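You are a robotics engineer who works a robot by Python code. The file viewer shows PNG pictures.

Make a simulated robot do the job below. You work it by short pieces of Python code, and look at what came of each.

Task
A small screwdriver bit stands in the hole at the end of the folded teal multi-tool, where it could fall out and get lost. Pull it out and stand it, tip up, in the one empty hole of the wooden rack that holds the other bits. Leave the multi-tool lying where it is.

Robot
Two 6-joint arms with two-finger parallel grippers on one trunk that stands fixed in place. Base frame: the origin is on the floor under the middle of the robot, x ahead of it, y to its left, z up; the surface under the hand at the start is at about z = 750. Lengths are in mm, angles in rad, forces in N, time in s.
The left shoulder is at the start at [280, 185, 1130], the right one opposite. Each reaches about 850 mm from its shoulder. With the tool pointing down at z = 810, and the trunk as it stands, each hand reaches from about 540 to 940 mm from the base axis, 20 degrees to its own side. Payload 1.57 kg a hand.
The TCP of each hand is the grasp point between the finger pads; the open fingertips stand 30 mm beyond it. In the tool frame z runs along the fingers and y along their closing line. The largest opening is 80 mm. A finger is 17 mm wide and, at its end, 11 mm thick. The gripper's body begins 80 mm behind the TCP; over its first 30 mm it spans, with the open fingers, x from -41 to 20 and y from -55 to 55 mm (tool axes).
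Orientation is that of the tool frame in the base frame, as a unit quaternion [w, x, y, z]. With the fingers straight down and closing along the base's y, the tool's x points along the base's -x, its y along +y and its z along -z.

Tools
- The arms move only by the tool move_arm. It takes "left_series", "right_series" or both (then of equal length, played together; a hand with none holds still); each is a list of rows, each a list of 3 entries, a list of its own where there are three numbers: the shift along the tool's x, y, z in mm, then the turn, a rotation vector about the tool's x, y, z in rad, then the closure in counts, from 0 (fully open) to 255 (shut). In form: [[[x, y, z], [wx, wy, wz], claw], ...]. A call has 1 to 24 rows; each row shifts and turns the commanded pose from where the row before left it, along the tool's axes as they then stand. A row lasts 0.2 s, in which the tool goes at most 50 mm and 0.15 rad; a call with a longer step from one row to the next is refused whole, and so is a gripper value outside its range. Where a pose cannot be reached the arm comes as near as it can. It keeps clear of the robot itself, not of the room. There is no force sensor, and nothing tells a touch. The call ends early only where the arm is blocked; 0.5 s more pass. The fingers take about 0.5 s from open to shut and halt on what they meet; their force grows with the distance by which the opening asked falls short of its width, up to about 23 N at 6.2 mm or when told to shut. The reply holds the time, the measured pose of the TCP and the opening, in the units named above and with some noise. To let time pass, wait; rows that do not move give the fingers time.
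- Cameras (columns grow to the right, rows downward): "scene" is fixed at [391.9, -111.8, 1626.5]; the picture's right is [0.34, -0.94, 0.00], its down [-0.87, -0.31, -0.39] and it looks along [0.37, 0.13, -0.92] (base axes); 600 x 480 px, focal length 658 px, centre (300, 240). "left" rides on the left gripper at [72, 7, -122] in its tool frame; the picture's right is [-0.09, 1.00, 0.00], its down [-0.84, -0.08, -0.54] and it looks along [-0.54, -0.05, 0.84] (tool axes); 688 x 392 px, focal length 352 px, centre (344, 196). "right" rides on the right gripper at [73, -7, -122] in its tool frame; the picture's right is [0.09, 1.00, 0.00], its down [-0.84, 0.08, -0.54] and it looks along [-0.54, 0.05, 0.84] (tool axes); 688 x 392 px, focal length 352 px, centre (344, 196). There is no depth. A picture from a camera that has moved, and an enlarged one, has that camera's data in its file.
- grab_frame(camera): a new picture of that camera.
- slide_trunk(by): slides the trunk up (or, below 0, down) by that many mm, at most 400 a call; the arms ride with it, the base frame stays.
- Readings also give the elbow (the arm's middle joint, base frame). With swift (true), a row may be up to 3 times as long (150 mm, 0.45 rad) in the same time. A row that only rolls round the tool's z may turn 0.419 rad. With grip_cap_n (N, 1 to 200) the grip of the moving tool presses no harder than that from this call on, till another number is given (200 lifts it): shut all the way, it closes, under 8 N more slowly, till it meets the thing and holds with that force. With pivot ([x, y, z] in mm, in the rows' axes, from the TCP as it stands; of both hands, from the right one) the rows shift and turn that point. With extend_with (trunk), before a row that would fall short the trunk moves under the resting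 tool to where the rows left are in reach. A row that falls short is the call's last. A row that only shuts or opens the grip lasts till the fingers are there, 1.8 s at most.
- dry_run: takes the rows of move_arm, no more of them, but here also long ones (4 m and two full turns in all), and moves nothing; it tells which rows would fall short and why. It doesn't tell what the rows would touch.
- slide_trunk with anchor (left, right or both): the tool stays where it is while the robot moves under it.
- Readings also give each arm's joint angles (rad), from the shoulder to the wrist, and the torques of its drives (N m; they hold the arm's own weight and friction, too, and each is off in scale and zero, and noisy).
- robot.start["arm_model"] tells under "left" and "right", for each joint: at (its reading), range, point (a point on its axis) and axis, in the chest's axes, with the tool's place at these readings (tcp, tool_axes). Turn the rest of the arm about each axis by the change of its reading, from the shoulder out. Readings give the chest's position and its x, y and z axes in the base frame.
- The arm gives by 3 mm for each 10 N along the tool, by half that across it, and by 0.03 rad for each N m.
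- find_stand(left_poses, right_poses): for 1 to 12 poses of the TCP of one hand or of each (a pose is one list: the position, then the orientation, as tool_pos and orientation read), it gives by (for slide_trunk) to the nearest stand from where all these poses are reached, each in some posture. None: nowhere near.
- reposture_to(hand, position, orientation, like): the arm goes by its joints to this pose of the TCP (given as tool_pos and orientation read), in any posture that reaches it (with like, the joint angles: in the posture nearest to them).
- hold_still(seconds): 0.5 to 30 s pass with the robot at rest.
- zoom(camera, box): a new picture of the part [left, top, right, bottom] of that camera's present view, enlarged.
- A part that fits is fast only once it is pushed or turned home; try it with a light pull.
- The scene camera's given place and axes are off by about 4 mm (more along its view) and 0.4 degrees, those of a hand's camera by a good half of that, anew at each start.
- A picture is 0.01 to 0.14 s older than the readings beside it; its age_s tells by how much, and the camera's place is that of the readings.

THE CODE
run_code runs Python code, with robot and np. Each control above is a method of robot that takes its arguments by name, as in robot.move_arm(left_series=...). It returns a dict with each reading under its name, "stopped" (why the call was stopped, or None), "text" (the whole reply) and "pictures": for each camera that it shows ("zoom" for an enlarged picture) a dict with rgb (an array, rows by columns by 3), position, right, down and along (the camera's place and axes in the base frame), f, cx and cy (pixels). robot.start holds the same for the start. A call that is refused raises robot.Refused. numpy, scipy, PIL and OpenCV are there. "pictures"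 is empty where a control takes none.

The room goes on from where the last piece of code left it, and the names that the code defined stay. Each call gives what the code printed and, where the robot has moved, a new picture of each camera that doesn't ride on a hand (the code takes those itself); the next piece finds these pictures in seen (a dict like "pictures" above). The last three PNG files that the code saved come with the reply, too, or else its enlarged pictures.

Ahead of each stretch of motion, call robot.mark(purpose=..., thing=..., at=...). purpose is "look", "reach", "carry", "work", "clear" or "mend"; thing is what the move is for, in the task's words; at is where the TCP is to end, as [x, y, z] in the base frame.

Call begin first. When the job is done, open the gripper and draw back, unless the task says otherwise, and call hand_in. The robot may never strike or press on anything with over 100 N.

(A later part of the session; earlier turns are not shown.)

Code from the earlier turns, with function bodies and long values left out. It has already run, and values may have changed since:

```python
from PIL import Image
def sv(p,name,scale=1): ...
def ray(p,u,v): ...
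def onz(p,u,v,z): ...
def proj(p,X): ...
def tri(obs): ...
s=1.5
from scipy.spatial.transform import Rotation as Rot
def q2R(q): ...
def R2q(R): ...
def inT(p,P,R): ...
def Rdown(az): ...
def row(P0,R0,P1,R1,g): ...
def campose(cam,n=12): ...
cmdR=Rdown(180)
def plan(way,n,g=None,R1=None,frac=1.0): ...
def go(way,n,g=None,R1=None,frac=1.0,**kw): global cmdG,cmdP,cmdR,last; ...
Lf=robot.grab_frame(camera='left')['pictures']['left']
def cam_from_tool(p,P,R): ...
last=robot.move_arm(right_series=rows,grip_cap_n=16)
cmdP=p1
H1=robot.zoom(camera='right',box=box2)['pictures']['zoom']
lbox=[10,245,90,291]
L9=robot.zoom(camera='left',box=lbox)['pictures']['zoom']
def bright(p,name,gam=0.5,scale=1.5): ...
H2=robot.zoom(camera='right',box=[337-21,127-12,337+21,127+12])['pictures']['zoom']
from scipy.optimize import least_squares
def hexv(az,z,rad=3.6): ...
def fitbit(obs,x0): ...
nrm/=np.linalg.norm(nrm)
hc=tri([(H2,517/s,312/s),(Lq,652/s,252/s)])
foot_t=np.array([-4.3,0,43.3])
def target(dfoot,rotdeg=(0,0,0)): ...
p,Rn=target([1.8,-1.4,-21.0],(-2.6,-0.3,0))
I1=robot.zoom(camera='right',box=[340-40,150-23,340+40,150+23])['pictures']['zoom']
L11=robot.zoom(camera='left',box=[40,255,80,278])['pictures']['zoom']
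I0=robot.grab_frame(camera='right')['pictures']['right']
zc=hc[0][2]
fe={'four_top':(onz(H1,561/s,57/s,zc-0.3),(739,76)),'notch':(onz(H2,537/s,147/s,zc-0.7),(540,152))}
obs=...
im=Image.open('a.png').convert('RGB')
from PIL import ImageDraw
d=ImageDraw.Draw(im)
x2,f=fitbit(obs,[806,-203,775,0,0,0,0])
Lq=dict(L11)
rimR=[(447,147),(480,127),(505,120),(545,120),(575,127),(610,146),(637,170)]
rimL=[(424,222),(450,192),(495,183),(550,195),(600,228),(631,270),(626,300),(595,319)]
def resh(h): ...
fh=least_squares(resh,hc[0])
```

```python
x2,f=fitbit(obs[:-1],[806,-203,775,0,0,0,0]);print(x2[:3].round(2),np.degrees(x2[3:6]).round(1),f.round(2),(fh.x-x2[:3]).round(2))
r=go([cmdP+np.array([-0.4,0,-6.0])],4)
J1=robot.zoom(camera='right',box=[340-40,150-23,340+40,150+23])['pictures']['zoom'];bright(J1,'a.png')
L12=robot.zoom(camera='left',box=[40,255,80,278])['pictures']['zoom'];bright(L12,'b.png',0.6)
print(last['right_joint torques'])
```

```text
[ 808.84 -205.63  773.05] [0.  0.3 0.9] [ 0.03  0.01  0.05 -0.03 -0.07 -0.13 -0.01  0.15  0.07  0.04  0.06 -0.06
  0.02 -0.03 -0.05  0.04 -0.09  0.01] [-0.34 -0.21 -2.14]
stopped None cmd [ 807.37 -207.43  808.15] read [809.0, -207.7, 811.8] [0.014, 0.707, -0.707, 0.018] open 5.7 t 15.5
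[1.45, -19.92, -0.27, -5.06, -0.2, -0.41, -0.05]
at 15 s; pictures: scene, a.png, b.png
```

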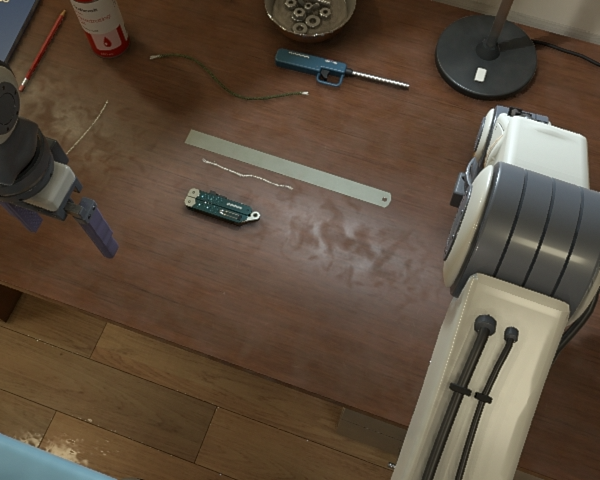

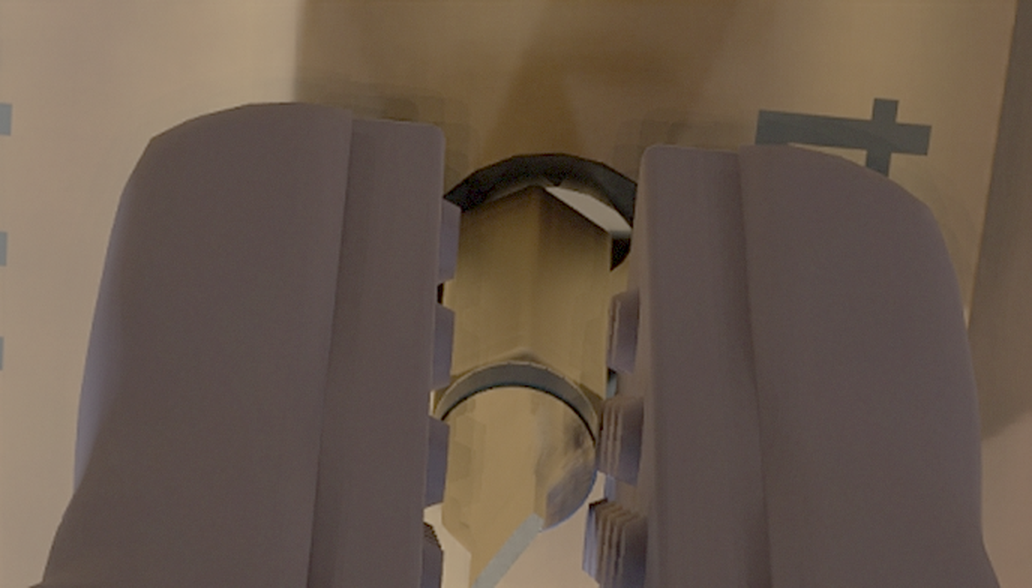

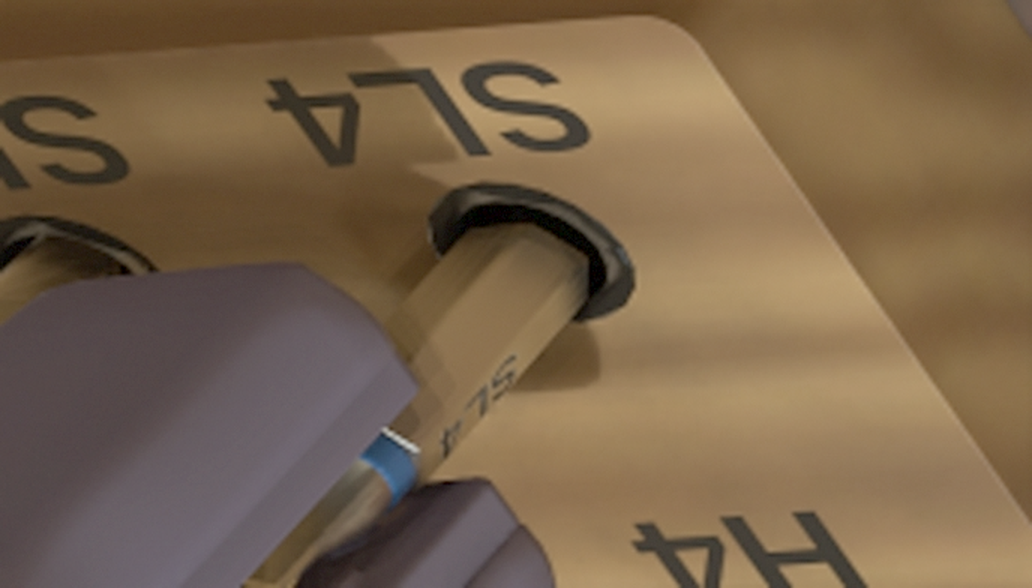

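```python
J2=robot.zoom(camera='right',box=[342-20,146-11.5,342+20,146+11.5])['pictures']['zoom'];bright(J2,'c.png',0.4)
obs=[(J1,(538,185),hexv(270,0)),(J1,(611,236),hexv(210,0)),(J1,(525,352),hexv(270,15.5)),
     (L12,(470,227),hexv(210,0)),(L12,(531,222),hexv(150,0)),(L12,(589,258),hexv(90,0)),(L12,(590,297),hexv(30,0)),(L12,(418,452),hexv(90,15.5))]
x3,f=fitbit(obs,[806,-203,775,0,0,0,0]);print(x3[:3].round(2),np.degrees(x3[3:6]).round(1),x3[6],f.round(2))
Lq=dict(L12);Lq['position']=L12['position']+x3[6]*nrm
rimR=[(447,192),(490,163),(518,154),(560,154),(600,164),(636,183)]
rimL=[(428,222),(454,191),(499,182),(554,194),(604,227),(635,269),(630,299),(599,318)]
def fithole(PR,PL,rimR,rimL):
    def resh(h):
        out=[np.linalg.norm((onz(PR,a/s,b/s,h[2])-h)[:2])-5.47 for a,b in rimR]
        out+=[np.linalg.norm((onz(PL,a/s,b/s,h[2]-0.1)-h)[:2])-5.47 for a,b in rimL]
        return np.array(out)
    return least_squares(resh,hc[0])
fh=fithole(J1,Lq,rimR,rimL);print('hole',fh.x.round(2),fh.fun.round(2),'delta',(fh.x-x3[:3]).round(2))
print(J1['position'],I1['position'],L12['position'],L11['position'])
```

```text
[ 809.36 -206.99  770.34] [-1.6  1.2  0.3] 0.9292249368824818 [-0.02  0.01  0.05 -0.05 -0.03  0.04  0.06  0.01 -0.   -0.03  0.05 -0.06
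 -0.07  0.04 -0.03  0.03]
hole [ 808.67 -206.47  770.28] [-0.01  0.02  0.05 -0.03 -0.04  0.03  0.16 -0.05  0.06  0.12 -0.1   0.08
  0.07  0.07] delta [-0.69  0.52 -0.06]
[ 813.8 -275.7  936.9] [ 812.8 -274.   939.1] [ 497.   221.8 1132.6] [ 497.4  221.6 1132.6]
at 15 s; pictures: c.png
```

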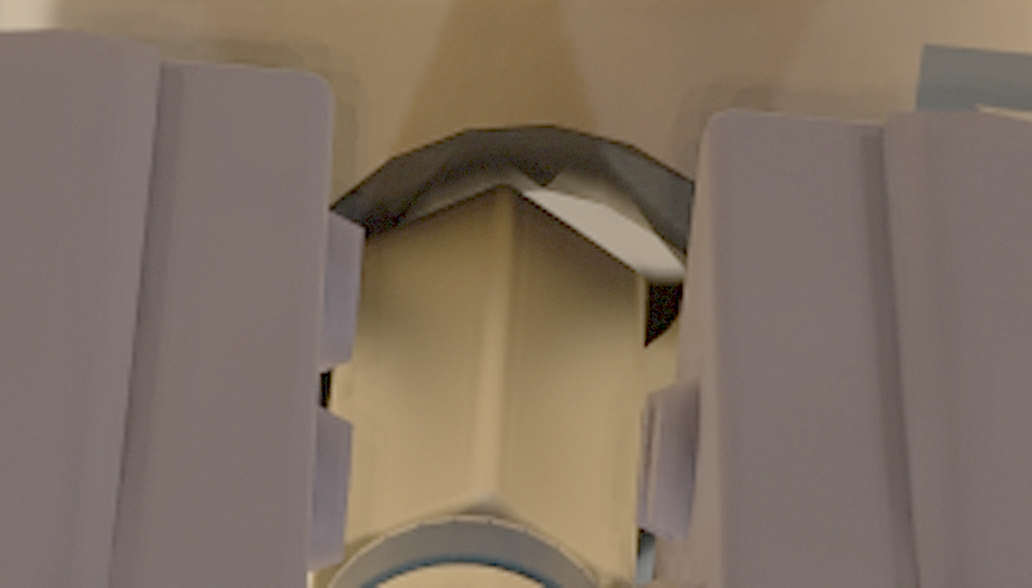

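```python
robot.mark(purpose='mend',thing='screwdriver bit caught on the rim of the hole',at=list(map(float,cmdP+np.array([-0.3,0.4,2.6]))))
r=go([cmdP+np.array([-0.3,0.4,2.6])],3)
K1=robot.zoom(camera='right',box=[340-40,150-23,340+40,150+23])['pictures']['zoom'];bright(K1,'a.png')
L13=robot.zoom(camera='left',box=[40,255,80,278])['pictures']['zoom'];bright(L13,'b.png',0.6)
print(last['right_joint torques'])
```

```text
stopped None cmd [ 807.07 -207.03  810.75] read [808.8, -208.2, 811.6] [-0.013, -0.707, 0.707, -0.018] open 5.6 t 16.1
[0.78, -24.2, -0.33, -4.6, -0.26, -0.02, -0.01]
at 16 s; pictures: scene, a.png, b.png
```

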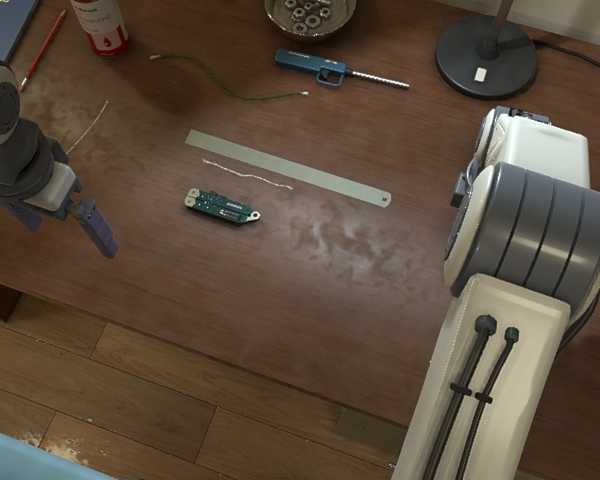

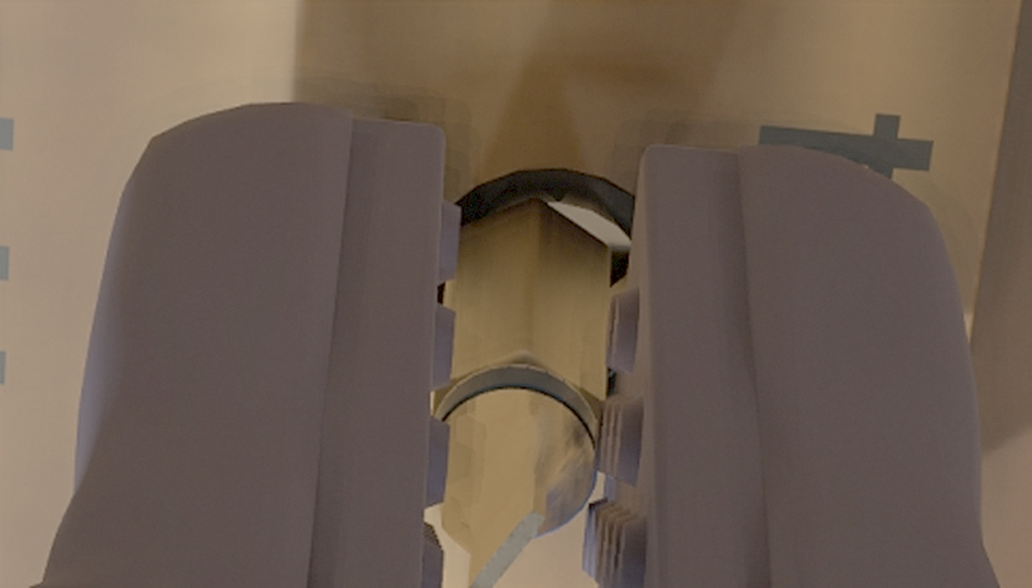

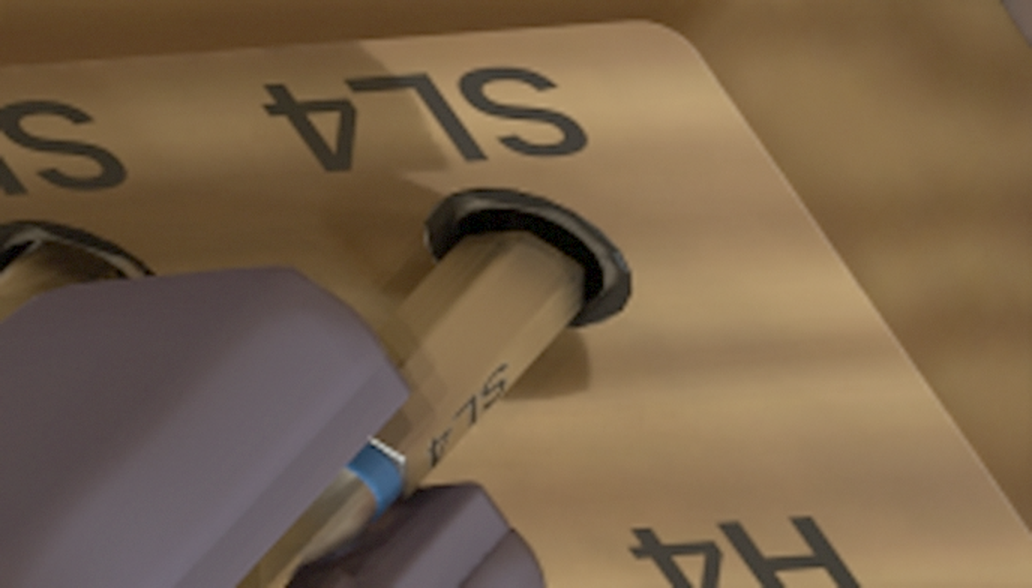

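```python
obs=[(K1,(537,198),hexv(270,0)),(K1,(611,249),hexv(210,0)),(K1,(525,355),hexv(270,15.5)),
     (L13,(464,234),hexv(210,0)),(L13,(525,229),hexv(150,0)),(L13,(583,265),hexv(90,0)),(L13,(584,304),hexv(30,0)),(L13,(405,461),hexv(90,15.5))]
x4,f=fitbit(obs,[806,-203,775,0,0,0,0]);print(x4[:3].round(2),np.degrees(x4[3:6]).round(1),x4[6],f.round(2))
Lq=dict(L13);Lq['position']=L13['position']+x4[6]*nrm
rimR=[(461,199),(492,178),(520,169),(562,169),(602,179),(634,196)]
rimL=[(424,228),(450,197),(495,188),(550,200),(600,233),(631,275),(626,305),(595,324)]
fh=fithole(K1,Lq,rimR,rimL);print('hole',fh.x.round(2),fh.fun.round(2),'delta',(fh.x-x4[:3]).round(2))
import cv2
def shift(a,b,bx):
    g=lambda p:cv2.cvtColor(p['rgb'],cv2.COLOR_RGB2GRAY)[bx[1]:bx[3],bx[0]:bx[2]].astype(np.float32)
    w=cv2.createHanningWindow((bx[2]-bx[0],bx[3]-bx[1]),cv2.CV_32F)
    return np.round(cv2.phaseCorrelate(g(a),g(b),w)[0],2)
Lg=robot.grab_frame(camera='left')['pictures']['left']
print('left view shift: rack',shift(Lf,Lg,(0,245,40,290)),'ruler',shift(Lf,Lg,(330,235,400,280)),'notes',shift(Lf,Lg,(620,280,688,330)))
print(last['text'])
```

```text
[ 809.84 -205.92  771.37] [-0.2  1.2  0.5] 2.00009700165946 [ 0.   -0.03  0.07 -0.07 -0.07  0.09  0.11 -0.04 -0.01 -0.02  0.02 -0.02
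 -0.05  0.06 -0.07  0.02]
hole [ 809.08 -205.32  771.39] [-0.09  0.03  0.07 -0.   -0.01  0.02  0.13 -0.07  0.05  0.11 -0.1   0.08
  0.07  0.06] delta [-0.76  0.6   0.02]
left view shift: rack [-0.34  0.51] ruler [0.38 0.66] notes [0.32 0.29]
clock: 16.1
left_tool_pos: [568.7, 213.5, 1009.9]
left_orientation: [0.001, -0.001, 1.0, -0.001]
left_opening: 80.0
left_joint angles: [0.101, 0.166, 0.0, 2.335, 0.0, 0.641, -0.101]
left_joint torques: [1.05, -8.56, -1.21, -3.94, 0.0, -0.11, 0.14]
left_elbow: [370.1, 192.5, 1448.8]
right_tool_pos: [808.8, -208.2, 811.6]
right_orientation: [-0.013, -0.707, 0.707, -0.018]
right_opening: 5.6
right_joint angles: [0.024, 1.131, 0.0, 1.318, -0.072, 0.684, -1.539]
right_joint torques: [0.78, -24.2, -0.33, -4.6, -0.26, -0.02, -0.01]
right_elbow: [592.3, -192.6, 1236.9]
right joints allow a turn about the tool's z of: [4.538, -1.396]
trunk travel left (down, up): [-725.0, 265.0]
chest position: [279.6, 0.5, 1129.8]
chest axes: [[1.0, 0.0, 0.0], [0.0, 1.0, -0.0001], [0.0, 0.0001, 1.0]]
at 16 s; pictures: none, as the robot has not moved
```

```python
r=go([cmdP+np.array([-1.1,0.9,0.3])],3)
M1=robot.zoom(camera='right',box=[340-40,150-23,340+40,150+23])['pictures']['zoom'];bright(M1,'a.png')
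L14=robot.zoom(camera='left',box=[40,255,80,278])['pictures']['zoom'];bright(L14,'b.png',0.6)
print(last['right_joint torques'])
```

```text
stopped None cmd [ 805.97 -206.13  811.05] read [805.7, -206.0, 810.0] [-0.015, -0.707, 0.707, -0.019] open 5.6 t 17.1
[-0.31, -26.77, -0.25, -5.46, 0.01, 0.05, 0.01]
at 17 s; pictures: scene, a.png, b.png
```

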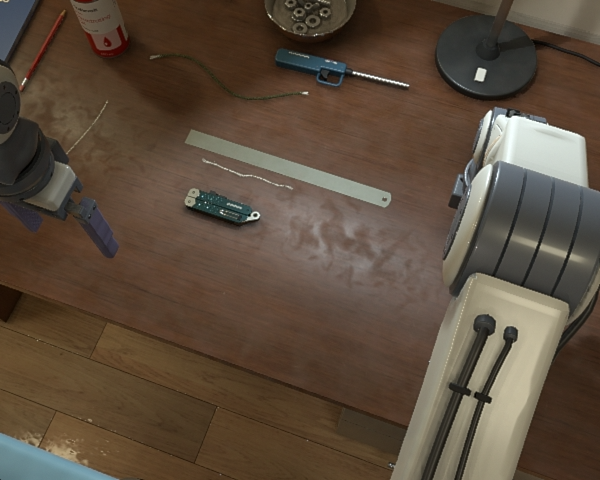

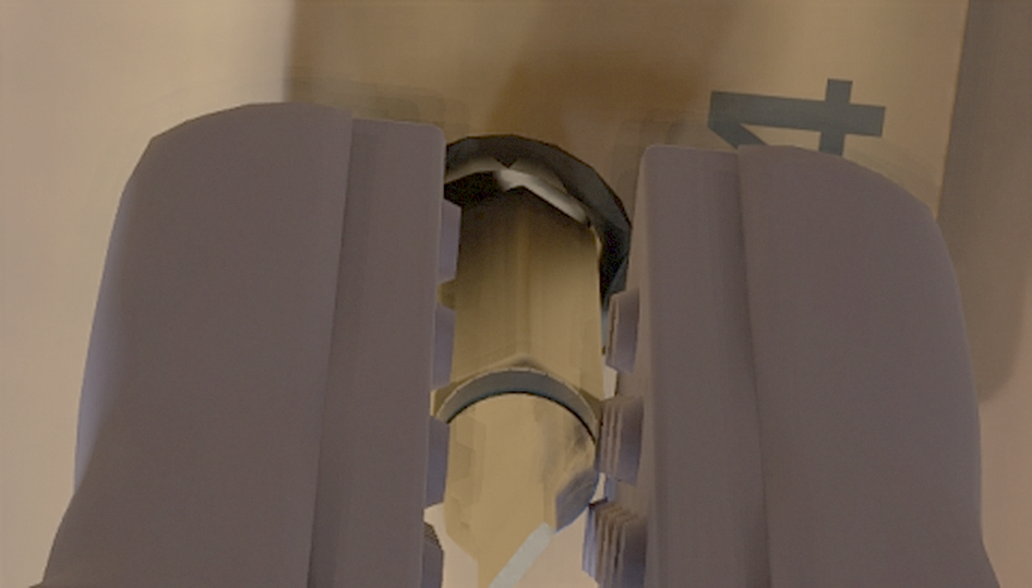

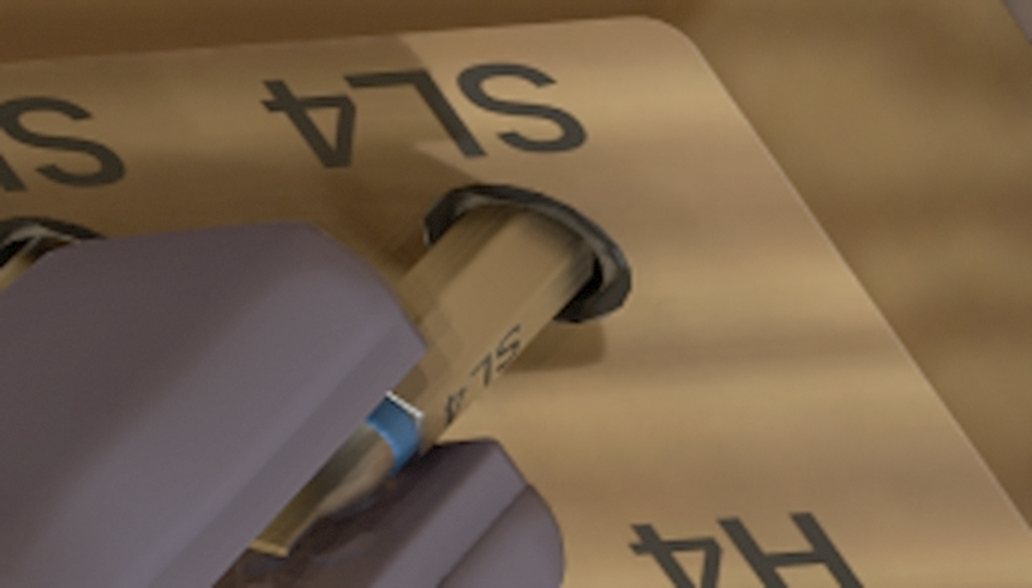

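```python
obs=[(M1,(522,186),hexv(270,0)),(M1,(595,232),hexv(210,0)),(M1,(523,359),hexv(270,15.5)),
     (L14,(478,209),hexv(210,0)),(L14,(537,207),hexv(150,0)),(L14,(593,247),hexv(90,0)),(L14,(595,282),hexv(30,0)),(L14,(424,417),hexv(90,15.5))]
x5,f=fitbit(obs,[806,-203,775,0,0,0,0]);print(x5[:3].round(2),np.degrees(x5[3:6]).round(1),x5[6],f.round(2))
Lq=dict(L14);Lq['position']=L14['position']+x5[6]*nrm
rimR=[(446,144),(475,135),(517,135),(555,146),(590,166),(620,199),(631,225)]
rimL=[(423,223),(449,193),(494,184),(549,196),(599,229),(630,271),(625,301),(594,320)]
fh=fithole(M1,Lq,rimR,rimL);print('hole',fh.x.round(2),fh.fun.round(2),'delta',(fh.x-x5[:3]).round(2))
top=x5[:3]+Rot.from_rotvec(x5[3:6]).as_matrix()@np.array([0,0,14.5]);print('grip point rel hole',(top-fh.x).round(2))
```

```text
[ 806.17 -205.68  770.9 ] [-3.1 -2.1  1.2] -0.6304647954638133 [-0.14 -0.1  -0.01 -0.08  0.15  0.18 -0.03  0.1   0.06 -0.21  0.19 -0.4
 -0.08  0.12 -0.14  0.38]
hole [ 806.4  -205.89  771.34] [ 0.11  0.1  -0.02 -0.14 -0.19 -0.24 -0.32  0.27  0.09  0.18  0.17 -0.13
 -0.05 -0.11 -0.12] delta [ 0.24 -0.21  0.44]
grip point rel hole [-0.77  0.98 14.03]
at 17 s; pictures: none, as the robot has not moved
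```

```python
robot.mark(purpose='carry',thing='screwdriver bit into the empty hole of the rack',at=[806.3,-206.8,803])
r=go([cmdP+np.array([0.25,-0.5,-1.6]),cmdP+np.array([0.3,-0.7,-4.5])],4)
N1=robot.zoom(camera='right',box=[340-40,150-23,340+40,150+23])['pictures']['zoom'];bright(N1,'a.png')
L15=robot.zoom(camera='left',box=[40,255,80,278])['pictures']['zoom'];bright(L15,'b.png',0.6)
print(last['right_joint torques'])
```

```text
stopped None cmd [ 806.27 -206.83  806.55] read [806.4, -206.7, 807.0] [-0.015, -0.707, 0.707, -0.019] open 5.6 t 18.3
[0.26, -25.76, -0.24, -6.48, -0.09, -0.1, -0.01]
at 18 s; pictures: scene, a.png, b.png
```

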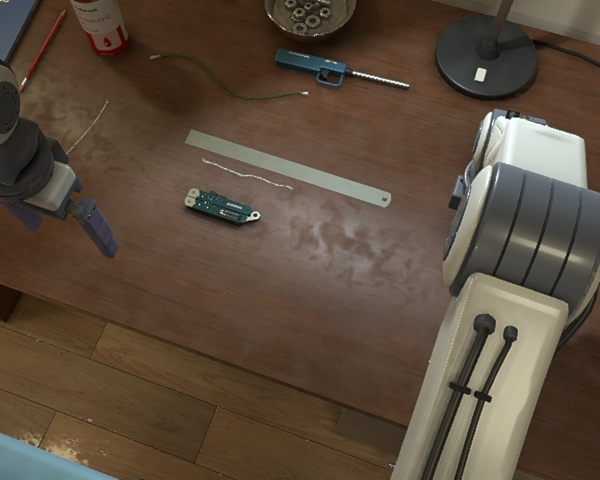

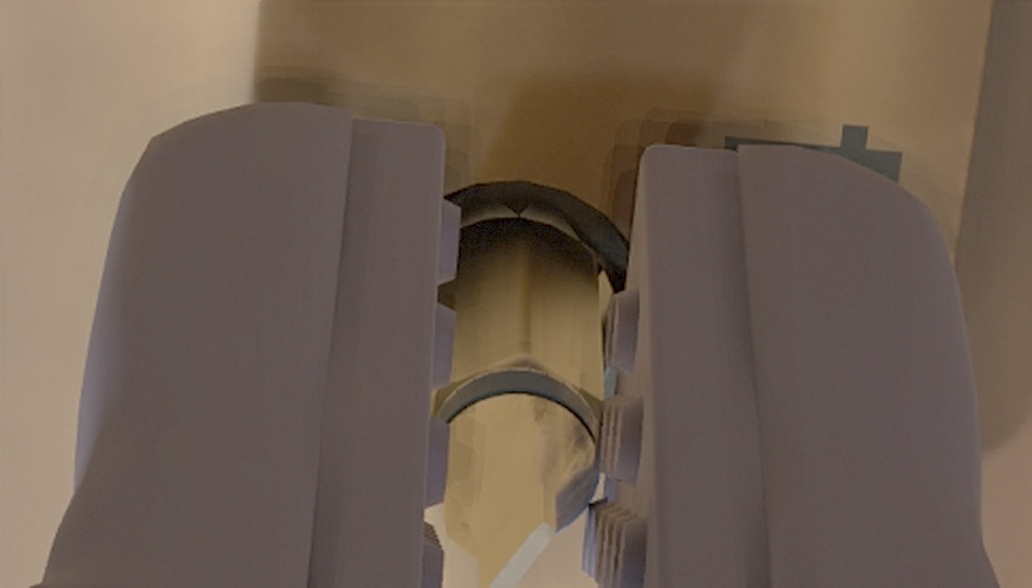

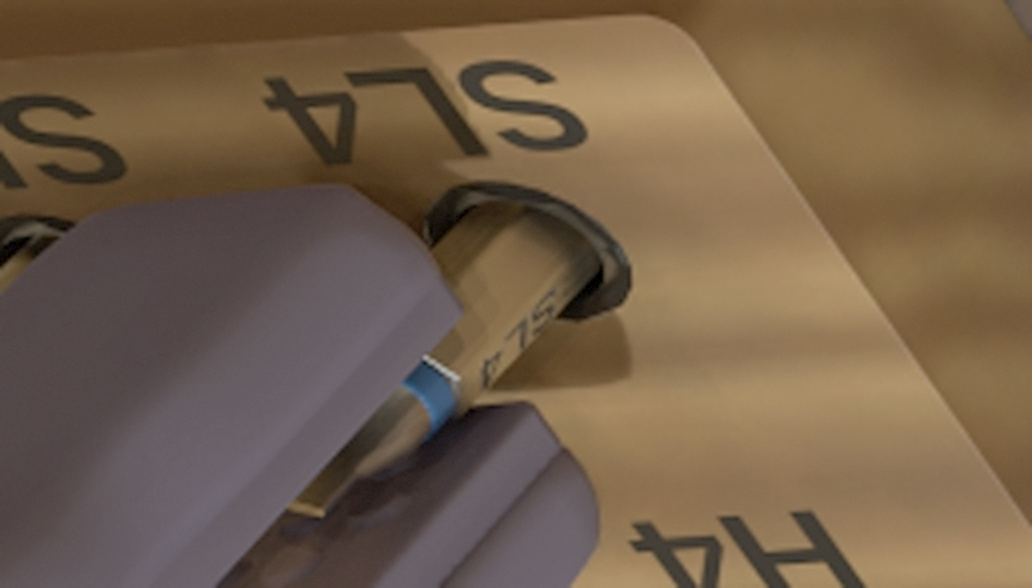

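```python
r=go([cmdP+np.array([0.1,-0.2,-4.4])],4)
O1=robot.zoom(camera='right',box=[340-40,150-23,340+40,150+23])['pictures']['zoom'];bright(O1,'a.png')
L16=robot.zoom(camera='left',box=lbox)['pictures']['zoom'];bright(L16,'b.png',0.6)
print(last['right_joint torques'])
```

```text
stopped None cmd [ 806.37 -207.03  802.15] read [806.9, -206.7, 802.5] [-0.015, -0.707, 0.707, -0.019] open 5.6 t 19.3
[0.16, -25.04, -0.26, -6.32, -0.04, -0.05, -0.04]
at 19 s; pictures: scene, a.png, b.png
```

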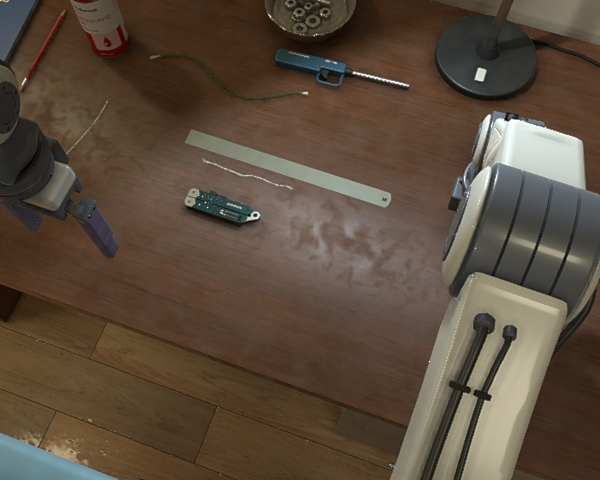

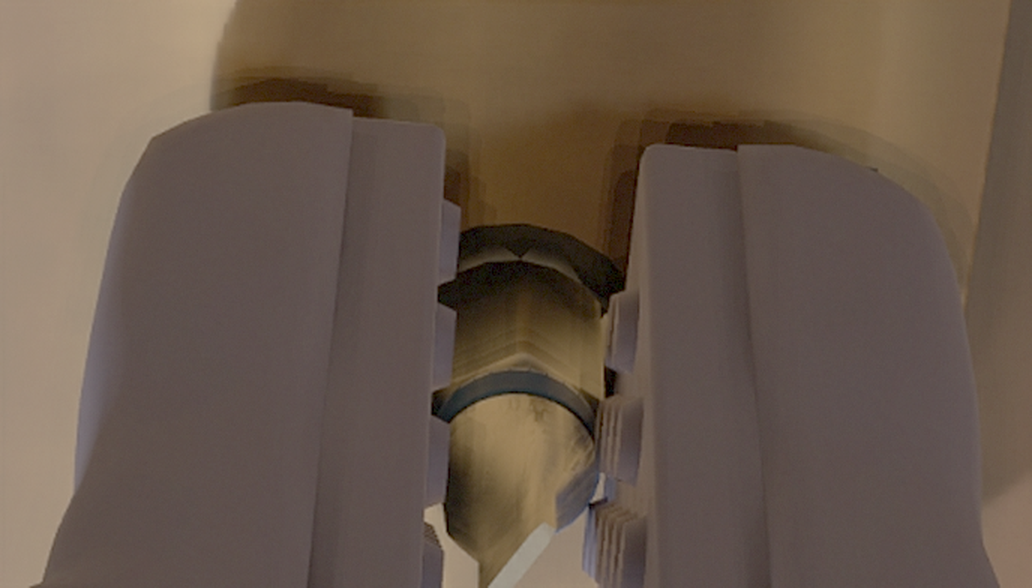

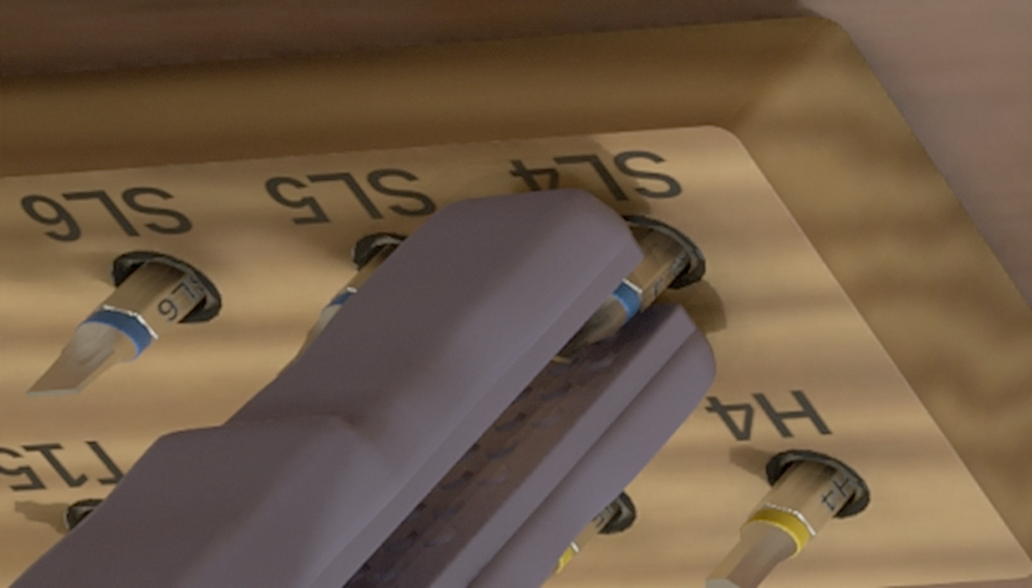

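```python
robot.mark(purpose='clear',thing='screwdriver bit standing in the rack',at=[740,-245,930])
p0=cmdP.copy();r0=cmdR.copy()
rows=[[[0,0,0],[0,0,0],205],[[0,0,0],[0,0,0],200]]
pts=[(0,0,4,200),(0,0,14,200),(0,0,30,195),(-3,-2,52,160),(-12,-7,76,115),(-27,-15,97,70),(-44,-25,113,30),(-58,-33,123,0),(-66,-38,128,0)]
pp,rr=p0,r0;rv=Rot.from_matrix(r0.T@Rdown(-90)).as_rotvec()
for i,(a,b,c_,g) in enumerate(pts):
    p=p0+np.array([a,b,c_]);rn=r0@Rot.from_rotvec(rv*max(0,(i-2)/6)).as_matrix();rows.append(row(pp,rr,p,rn,g));pp,rr=p,rn
print(robot.dry_run(right_series=rows)['text'])
last=robot.move_arm(right_series=rows);cmdP,cmdR,cmdG=pp,rr,0
print(last['stopped'],last['right_tool_pos'],last['right_opening'],last['clock'])
L17=robot.zoom(camera='left',box=[0,240,105,300])['pictures']['zoom'];bright(L17,'a.png',0.8)
Q0=robot.grab_frame(camera='right')['pictures']['right'];uu,vv=proj(Q0,[822,-230,775]);print(uu,vv)
Q1=robot.zoom(camera='right',box=[max(0,uu-90),max(0,vv-51),max(0,uu-90)+180,max(0,vv-51)+102])['pictures']['zoom'];bright(Q1,'b.png',0.8)
Z6=robot.zoom(camera='scene',box=[170,165,275,249])['pictures']['zoom'];sv(Z6,'c.png')
```

```text
every row is in reach
None [742.9, -244.6, 929.1] 80.0 22.2
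239.98963905486346 91.12405786651446
at 22 s; pictures: scene, a.png, b.png, c.png
```

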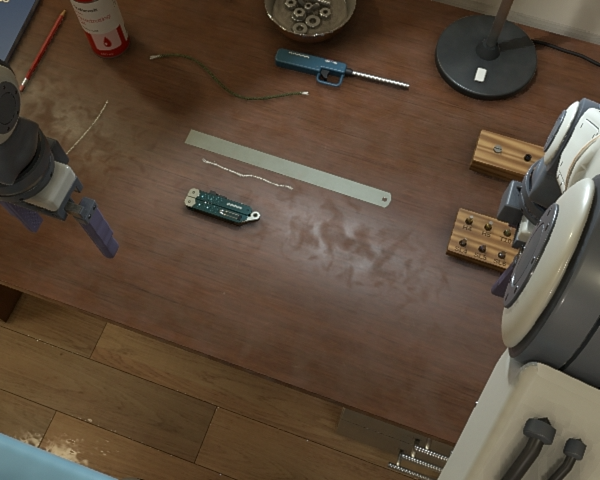

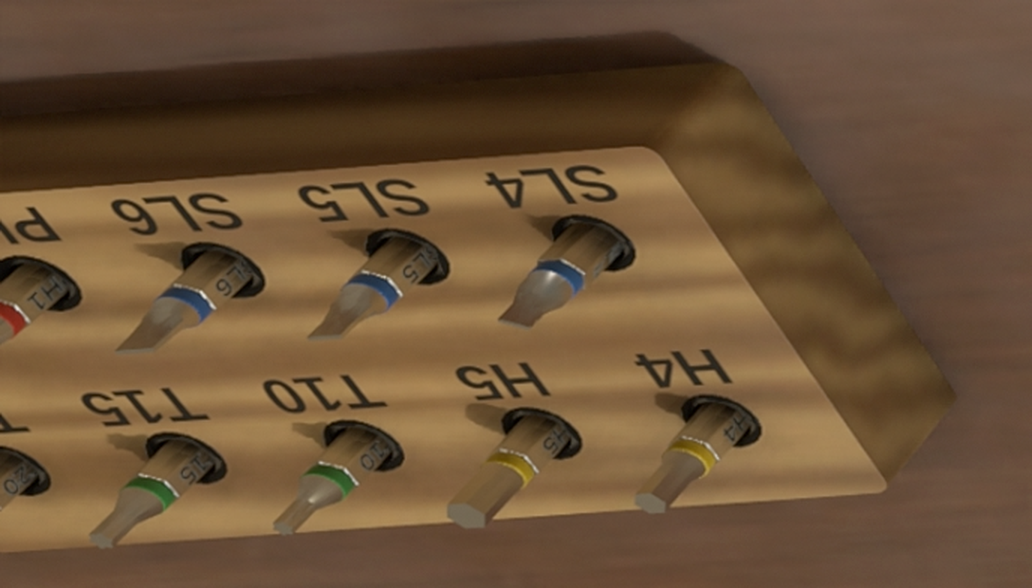

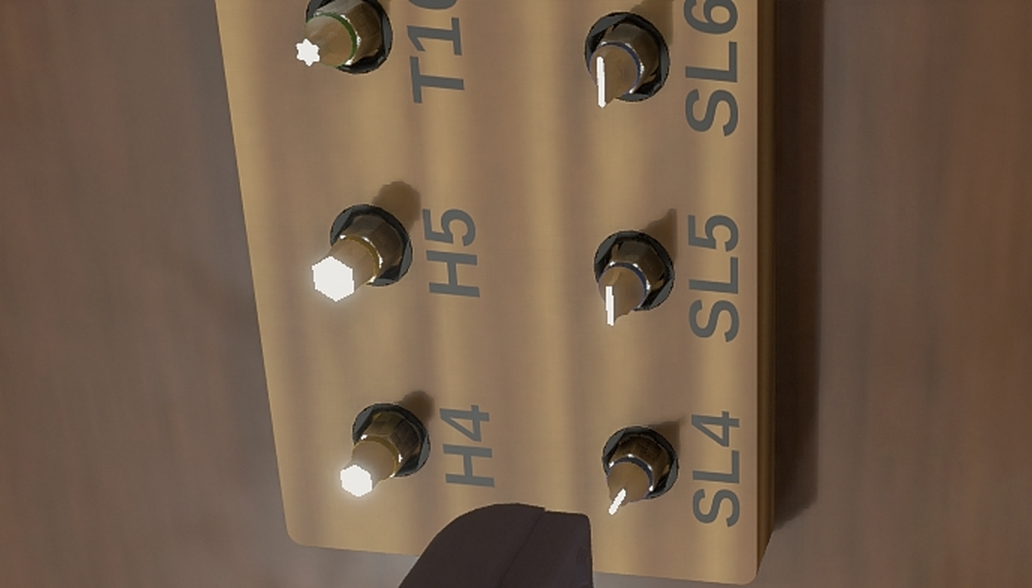

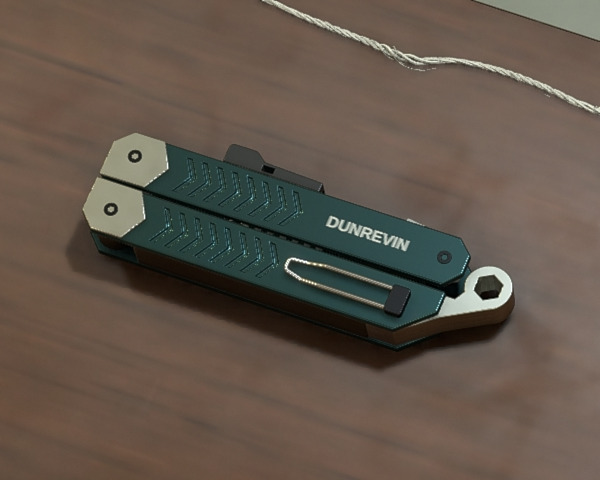

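Request:
hand_in()

```text
Handed in.
```

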